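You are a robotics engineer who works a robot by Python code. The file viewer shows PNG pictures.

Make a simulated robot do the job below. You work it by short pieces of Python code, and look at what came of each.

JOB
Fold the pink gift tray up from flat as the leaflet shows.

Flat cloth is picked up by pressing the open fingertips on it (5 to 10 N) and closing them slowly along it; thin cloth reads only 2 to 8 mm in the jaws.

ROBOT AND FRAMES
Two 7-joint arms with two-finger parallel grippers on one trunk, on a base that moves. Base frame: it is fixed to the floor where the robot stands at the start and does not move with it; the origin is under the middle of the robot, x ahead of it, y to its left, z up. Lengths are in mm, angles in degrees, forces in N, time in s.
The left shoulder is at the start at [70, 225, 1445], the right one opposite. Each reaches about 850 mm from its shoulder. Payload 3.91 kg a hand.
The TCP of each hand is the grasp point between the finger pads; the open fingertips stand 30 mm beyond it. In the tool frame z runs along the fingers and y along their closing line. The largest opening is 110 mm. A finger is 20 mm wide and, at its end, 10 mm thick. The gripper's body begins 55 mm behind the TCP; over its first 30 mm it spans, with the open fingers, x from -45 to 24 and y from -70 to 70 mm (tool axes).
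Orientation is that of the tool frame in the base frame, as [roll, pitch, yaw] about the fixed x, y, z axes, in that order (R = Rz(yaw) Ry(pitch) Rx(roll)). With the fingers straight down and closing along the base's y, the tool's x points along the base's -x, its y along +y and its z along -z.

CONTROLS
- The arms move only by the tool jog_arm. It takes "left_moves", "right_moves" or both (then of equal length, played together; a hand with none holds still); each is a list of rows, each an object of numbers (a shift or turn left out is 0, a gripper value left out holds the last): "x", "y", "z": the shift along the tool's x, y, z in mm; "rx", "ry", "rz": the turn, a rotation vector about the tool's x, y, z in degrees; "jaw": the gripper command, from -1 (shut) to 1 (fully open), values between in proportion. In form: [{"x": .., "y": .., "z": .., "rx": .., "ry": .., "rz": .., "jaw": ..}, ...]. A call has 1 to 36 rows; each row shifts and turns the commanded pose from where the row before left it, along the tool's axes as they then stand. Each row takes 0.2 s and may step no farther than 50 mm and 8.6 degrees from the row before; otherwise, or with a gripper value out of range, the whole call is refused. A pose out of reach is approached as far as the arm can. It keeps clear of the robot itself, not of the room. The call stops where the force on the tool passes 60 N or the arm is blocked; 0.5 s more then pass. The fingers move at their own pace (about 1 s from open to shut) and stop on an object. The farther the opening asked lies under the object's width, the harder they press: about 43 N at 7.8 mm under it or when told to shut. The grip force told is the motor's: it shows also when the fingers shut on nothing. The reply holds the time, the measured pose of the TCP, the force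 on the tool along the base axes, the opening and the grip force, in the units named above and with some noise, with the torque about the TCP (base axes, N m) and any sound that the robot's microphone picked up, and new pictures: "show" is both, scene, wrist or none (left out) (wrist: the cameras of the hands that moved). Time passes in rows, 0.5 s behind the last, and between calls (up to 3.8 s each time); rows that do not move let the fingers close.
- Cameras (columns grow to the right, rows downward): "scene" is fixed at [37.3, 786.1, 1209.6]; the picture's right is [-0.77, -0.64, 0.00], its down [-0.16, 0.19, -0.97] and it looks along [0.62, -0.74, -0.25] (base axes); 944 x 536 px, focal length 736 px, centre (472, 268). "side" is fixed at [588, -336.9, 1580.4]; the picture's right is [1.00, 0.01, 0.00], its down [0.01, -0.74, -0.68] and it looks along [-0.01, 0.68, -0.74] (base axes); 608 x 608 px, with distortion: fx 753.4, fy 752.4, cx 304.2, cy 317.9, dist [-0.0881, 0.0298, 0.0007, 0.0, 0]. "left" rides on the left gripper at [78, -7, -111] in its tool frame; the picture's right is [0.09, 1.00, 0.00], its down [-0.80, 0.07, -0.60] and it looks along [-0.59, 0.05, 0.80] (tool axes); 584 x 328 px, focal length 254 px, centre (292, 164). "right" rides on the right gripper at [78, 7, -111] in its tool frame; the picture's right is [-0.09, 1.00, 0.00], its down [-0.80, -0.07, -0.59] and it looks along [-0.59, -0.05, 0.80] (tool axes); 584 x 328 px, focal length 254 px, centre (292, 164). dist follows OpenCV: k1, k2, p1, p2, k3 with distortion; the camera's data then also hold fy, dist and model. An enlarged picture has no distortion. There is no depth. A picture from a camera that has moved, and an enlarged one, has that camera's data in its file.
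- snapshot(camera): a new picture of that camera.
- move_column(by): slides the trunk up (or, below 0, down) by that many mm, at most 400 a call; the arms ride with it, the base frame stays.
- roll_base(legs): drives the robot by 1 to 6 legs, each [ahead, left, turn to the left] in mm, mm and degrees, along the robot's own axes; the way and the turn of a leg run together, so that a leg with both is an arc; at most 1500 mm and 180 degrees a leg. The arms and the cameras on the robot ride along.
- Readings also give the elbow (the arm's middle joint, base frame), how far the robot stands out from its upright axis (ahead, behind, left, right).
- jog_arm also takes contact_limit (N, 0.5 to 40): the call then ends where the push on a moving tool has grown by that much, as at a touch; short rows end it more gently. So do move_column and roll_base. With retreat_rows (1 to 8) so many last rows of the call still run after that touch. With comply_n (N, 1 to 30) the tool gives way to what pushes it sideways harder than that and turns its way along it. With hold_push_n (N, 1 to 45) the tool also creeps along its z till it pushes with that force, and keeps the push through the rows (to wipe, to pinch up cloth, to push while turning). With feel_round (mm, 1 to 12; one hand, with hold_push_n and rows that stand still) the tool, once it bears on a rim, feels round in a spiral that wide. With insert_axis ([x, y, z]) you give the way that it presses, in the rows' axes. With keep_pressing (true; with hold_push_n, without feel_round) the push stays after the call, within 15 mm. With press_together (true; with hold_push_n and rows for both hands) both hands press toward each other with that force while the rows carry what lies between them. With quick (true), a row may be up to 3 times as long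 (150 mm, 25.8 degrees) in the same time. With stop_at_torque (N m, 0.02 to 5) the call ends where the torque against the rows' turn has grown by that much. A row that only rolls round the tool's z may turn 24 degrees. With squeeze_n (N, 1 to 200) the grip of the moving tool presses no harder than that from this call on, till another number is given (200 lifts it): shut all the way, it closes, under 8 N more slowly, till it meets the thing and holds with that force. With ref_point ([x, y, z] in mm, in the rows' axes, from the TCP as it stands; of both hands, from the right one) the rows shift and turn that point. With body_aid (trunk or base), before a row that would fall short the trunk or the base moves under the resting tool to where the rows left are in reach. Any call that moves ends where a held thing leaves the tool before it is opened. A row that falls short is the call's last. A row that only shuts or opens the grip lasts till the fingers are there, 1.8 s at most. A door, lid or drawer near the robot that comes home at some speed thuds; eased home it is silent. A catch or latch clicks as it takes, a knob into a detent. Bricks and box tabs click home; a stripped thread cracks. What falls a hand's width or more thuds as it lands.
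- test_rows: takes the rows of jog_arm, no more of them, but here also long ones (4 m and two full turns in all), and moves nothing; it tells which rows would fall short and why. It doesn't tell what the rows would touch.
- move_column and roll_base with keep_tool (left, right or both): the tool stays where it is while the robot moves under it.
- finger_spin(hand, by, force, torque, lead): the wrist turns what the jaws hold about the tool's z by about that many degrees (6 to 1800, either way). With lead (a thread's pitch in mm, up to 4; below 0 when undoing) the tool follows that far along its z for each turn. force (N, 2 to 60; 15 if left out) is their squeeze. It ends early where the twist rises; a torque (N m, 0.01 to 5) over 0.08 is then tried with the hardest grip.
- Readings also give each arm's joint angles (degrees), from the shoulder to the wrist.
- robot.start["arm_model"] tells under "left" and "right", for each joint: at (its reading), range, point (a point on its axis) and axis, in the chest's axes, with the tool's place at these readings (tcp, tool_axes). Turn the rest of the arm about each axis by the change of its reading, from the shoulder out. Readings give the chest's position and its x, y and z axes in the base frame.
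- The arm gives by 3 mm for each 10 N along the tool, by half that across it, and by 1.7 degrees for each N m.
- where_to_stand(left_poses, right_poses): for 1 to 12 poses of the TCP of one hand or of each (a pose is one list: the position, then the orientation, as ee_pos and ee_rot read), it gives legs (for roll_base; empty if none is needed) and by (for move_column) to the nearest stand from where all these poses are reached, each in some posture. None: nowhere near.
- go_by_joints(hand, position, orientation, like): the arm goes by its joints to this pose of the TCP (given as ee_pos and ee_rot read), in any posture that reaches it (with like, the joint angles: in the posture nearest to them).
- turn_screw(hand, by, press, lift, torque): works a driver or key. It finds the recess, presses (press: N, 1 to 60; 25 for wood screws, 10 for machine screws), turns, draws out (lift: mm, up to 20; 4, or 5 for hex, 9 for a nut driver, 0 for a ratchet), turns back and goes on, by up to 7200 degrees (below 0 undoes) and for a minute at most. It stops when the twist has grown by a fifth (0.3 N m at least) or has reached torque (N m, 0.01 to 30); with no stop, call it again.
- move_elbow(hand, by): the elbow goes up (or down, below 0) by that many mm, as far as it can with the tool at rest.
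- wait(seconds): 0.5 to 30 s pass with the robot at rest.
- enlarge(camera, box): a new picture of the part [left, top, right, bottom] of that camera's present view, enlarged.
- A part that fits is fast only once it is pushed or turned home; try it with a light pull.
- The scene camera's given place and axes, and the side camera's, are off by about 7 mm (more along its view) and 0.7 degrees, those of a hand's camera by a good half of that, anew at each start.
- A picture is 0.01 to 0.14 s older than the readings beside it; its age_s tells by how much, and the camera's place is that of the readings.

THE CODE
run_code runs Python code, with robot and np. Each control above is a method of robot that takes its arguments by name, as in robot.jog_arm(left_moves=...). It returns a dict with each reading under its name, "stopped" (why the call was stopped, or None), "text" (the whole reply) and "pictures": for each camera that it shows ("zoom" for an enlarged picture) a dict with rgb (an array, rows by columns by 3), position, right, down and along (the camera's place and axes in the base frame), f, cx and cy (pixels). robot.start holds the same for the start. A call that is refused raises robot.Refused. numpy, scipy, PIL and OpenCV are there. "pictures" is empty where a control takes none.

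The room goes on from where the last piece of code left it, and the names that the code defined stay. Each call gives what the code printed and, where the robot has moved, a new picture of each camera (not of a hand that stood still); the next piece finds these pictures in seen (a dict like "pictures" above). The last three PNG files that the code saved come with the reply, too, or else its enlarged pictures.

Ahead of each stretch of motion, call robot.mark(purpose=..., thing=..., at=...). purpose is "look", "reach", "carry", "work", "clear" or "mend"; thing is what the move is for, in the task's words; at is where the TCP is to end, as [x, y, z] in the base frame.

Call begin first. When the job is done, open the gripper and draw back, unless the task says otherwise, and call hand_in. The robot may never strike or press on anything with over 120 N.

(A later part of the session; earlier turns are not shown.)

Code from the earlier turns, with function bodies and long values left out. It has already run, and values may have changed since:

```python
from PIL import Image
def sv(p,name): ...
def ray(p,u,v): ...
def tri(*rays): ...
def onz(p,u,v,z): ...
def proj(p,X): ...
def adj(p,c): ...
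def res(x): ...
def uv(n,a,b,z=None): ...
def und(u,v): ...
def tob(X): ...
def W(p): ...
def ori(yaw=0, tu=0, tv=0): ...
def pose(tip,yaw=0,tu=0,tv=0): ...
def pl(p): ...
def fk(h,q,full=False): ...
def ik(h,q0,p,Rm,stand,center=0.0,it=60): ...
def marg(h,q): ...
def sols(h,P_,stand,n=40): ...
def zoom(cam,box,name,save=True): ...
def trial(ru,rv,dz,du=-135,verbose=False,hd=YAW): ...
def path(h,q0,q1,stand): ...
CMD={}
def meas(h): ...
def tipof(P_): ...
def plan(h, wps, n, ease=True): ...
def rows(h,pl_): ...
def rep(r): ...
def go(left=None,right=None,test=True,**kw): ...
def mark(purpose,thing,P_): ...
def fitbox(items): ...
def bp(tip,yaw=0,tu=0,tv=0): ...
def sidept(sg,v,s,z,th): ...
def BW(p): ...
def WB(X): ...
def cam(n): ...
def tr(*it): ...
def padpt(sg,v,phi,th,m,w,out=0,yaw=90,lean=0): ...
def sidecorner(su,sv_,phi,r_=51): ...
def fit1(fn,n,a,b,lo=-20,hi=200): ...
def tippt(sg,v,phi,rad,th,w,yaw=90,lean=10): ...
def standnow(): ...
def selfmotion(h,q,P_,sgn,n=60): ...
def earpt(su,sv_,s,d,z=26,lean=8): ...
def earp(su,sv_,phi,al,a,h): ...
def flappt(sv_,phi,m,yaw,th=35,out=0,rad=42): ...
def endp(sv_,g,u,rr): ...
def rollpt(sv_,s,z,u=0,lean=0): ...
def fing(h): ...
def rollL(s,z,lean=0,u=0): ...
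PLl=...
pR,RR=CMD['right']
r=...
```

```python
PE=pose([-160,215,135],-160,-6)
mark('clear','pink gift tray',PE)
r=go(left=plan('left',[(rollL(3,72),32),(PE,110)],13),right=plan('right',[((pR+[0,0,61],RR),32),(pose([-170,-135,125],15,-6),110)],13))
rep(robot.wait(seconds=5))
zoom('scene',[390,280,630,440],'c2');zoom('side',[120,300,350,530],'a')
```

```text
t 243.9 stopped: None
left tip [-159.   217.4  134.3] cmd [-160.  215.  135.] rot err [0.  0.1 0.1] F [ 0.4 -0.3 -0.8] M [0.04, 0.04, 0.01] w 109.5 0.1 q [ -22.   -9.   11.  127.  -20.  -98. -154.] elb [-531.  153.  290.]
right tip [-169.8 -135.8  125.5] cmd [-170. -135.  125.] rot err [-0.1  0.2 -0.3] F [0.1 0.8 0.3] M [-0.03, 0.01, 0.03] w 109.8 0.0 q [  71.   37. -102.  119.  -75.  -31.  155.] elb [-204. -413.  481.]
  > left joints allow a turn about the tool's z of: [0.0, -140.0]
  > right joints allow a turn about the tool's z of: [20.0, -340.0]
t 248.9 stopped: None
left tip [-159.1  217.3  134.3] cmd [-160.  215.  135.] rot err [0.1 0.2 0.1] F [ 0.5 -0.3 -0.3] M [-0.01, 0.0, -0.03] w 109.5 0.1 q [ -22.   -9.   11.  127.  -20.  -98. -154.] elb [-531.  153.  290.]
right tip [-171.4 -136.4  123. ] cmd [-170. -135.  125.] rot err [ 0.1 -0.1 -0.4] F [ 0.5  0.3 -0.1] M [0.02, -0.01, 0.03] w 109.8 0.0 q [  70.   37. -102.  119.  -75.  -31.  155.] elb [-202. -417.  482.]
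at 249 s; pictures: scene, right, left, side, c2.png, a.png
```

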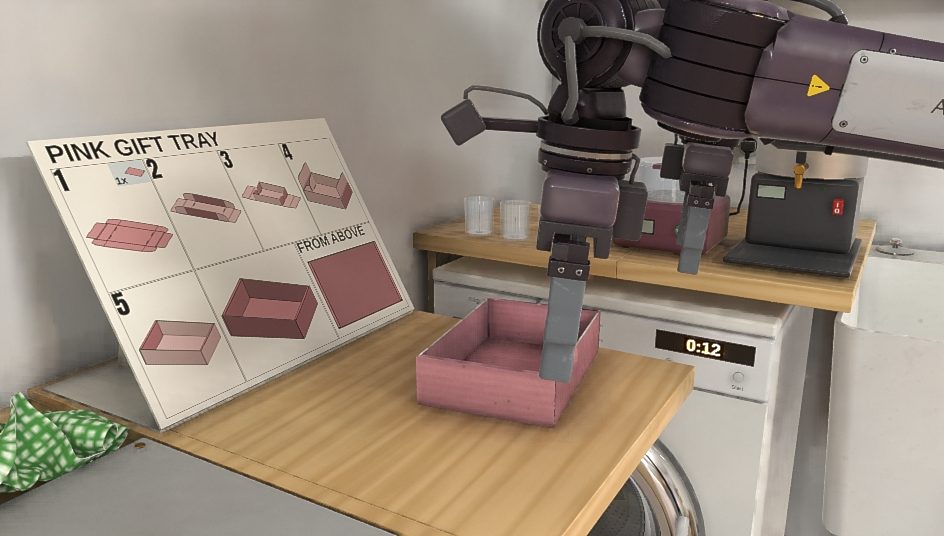

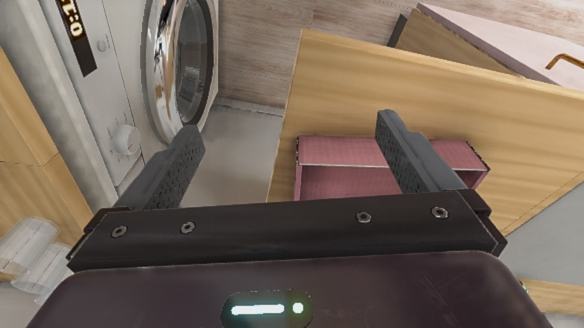

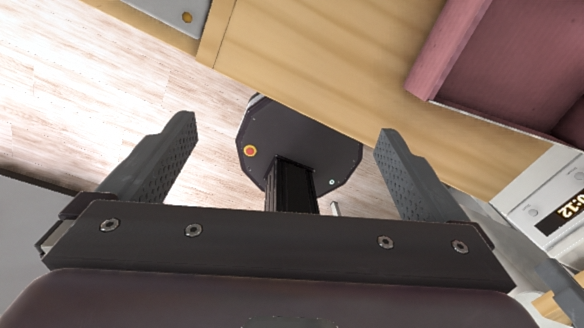

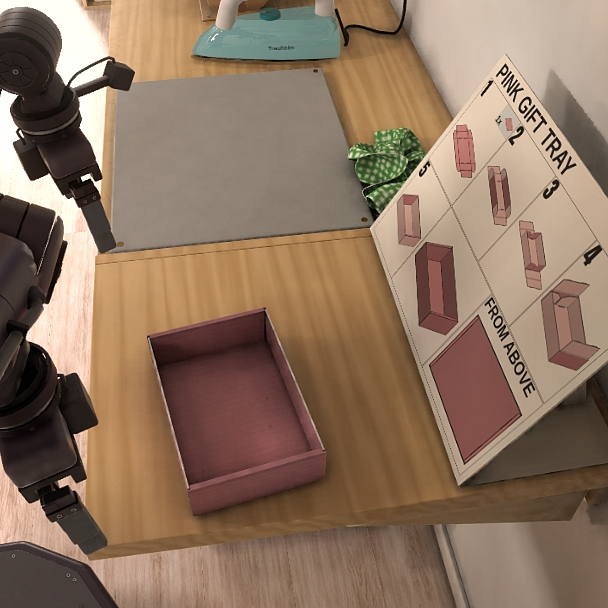

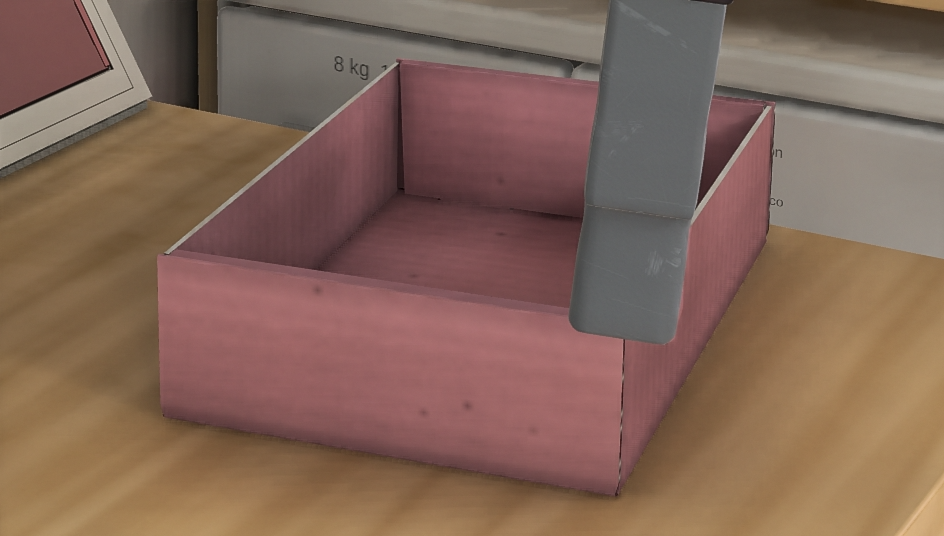

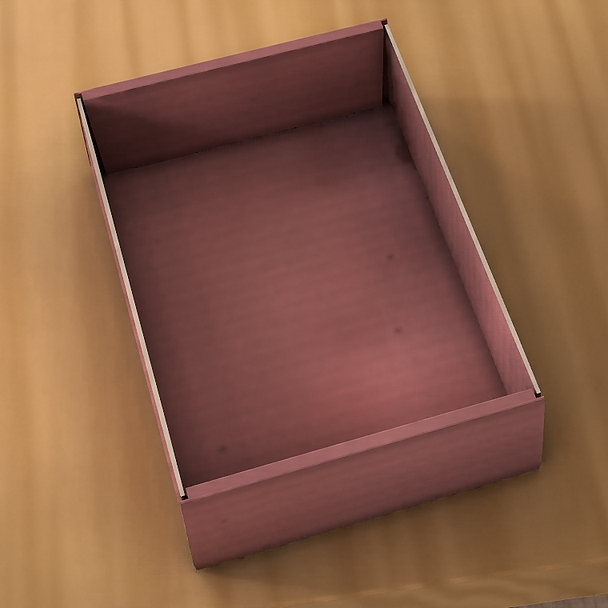

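```python
for c,b,n in[('side',[150,320,280,390],'a'),('scene',[480,320,560,355],'c2')]:
    p=zoom(c,b,n,False);Image.fromarray(np.clip(p['rgb'].astype(float)*1.7,0,255).astype('uint8')).save(n+'.png')
```

```text
at 249 s; pictures: a.png, c2.png
```

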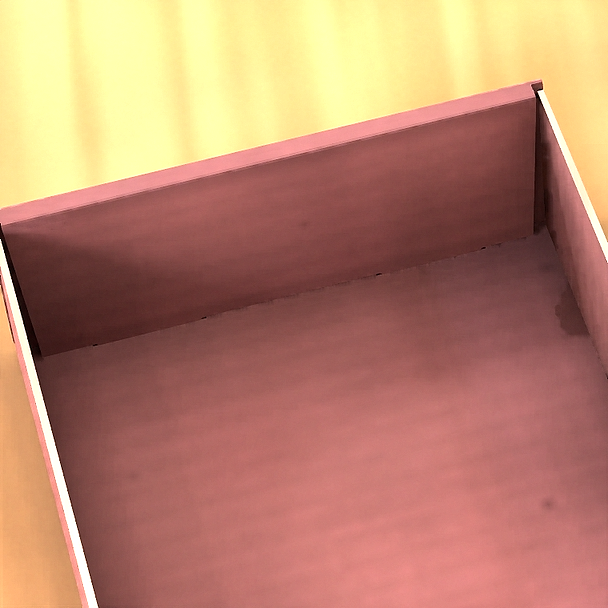

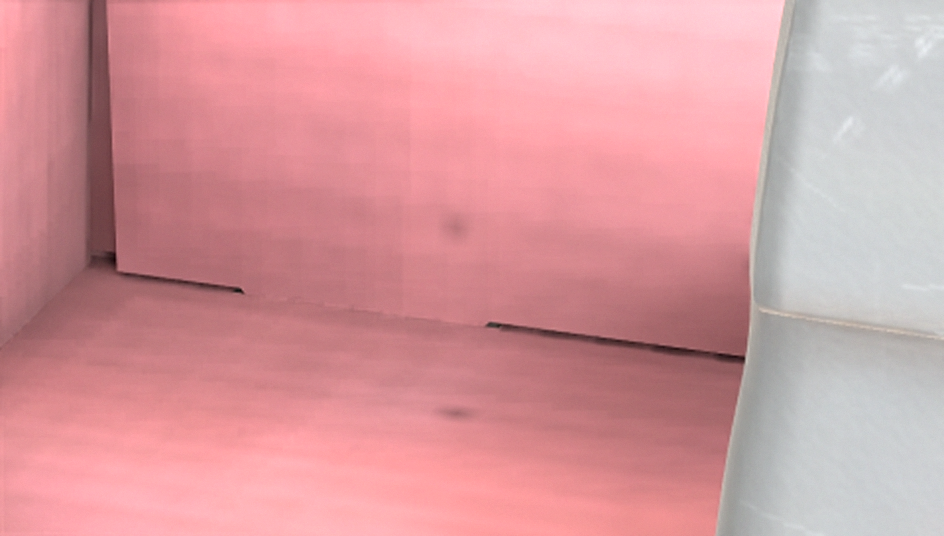

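Request:
hand_in()

```text
Handed in.
```

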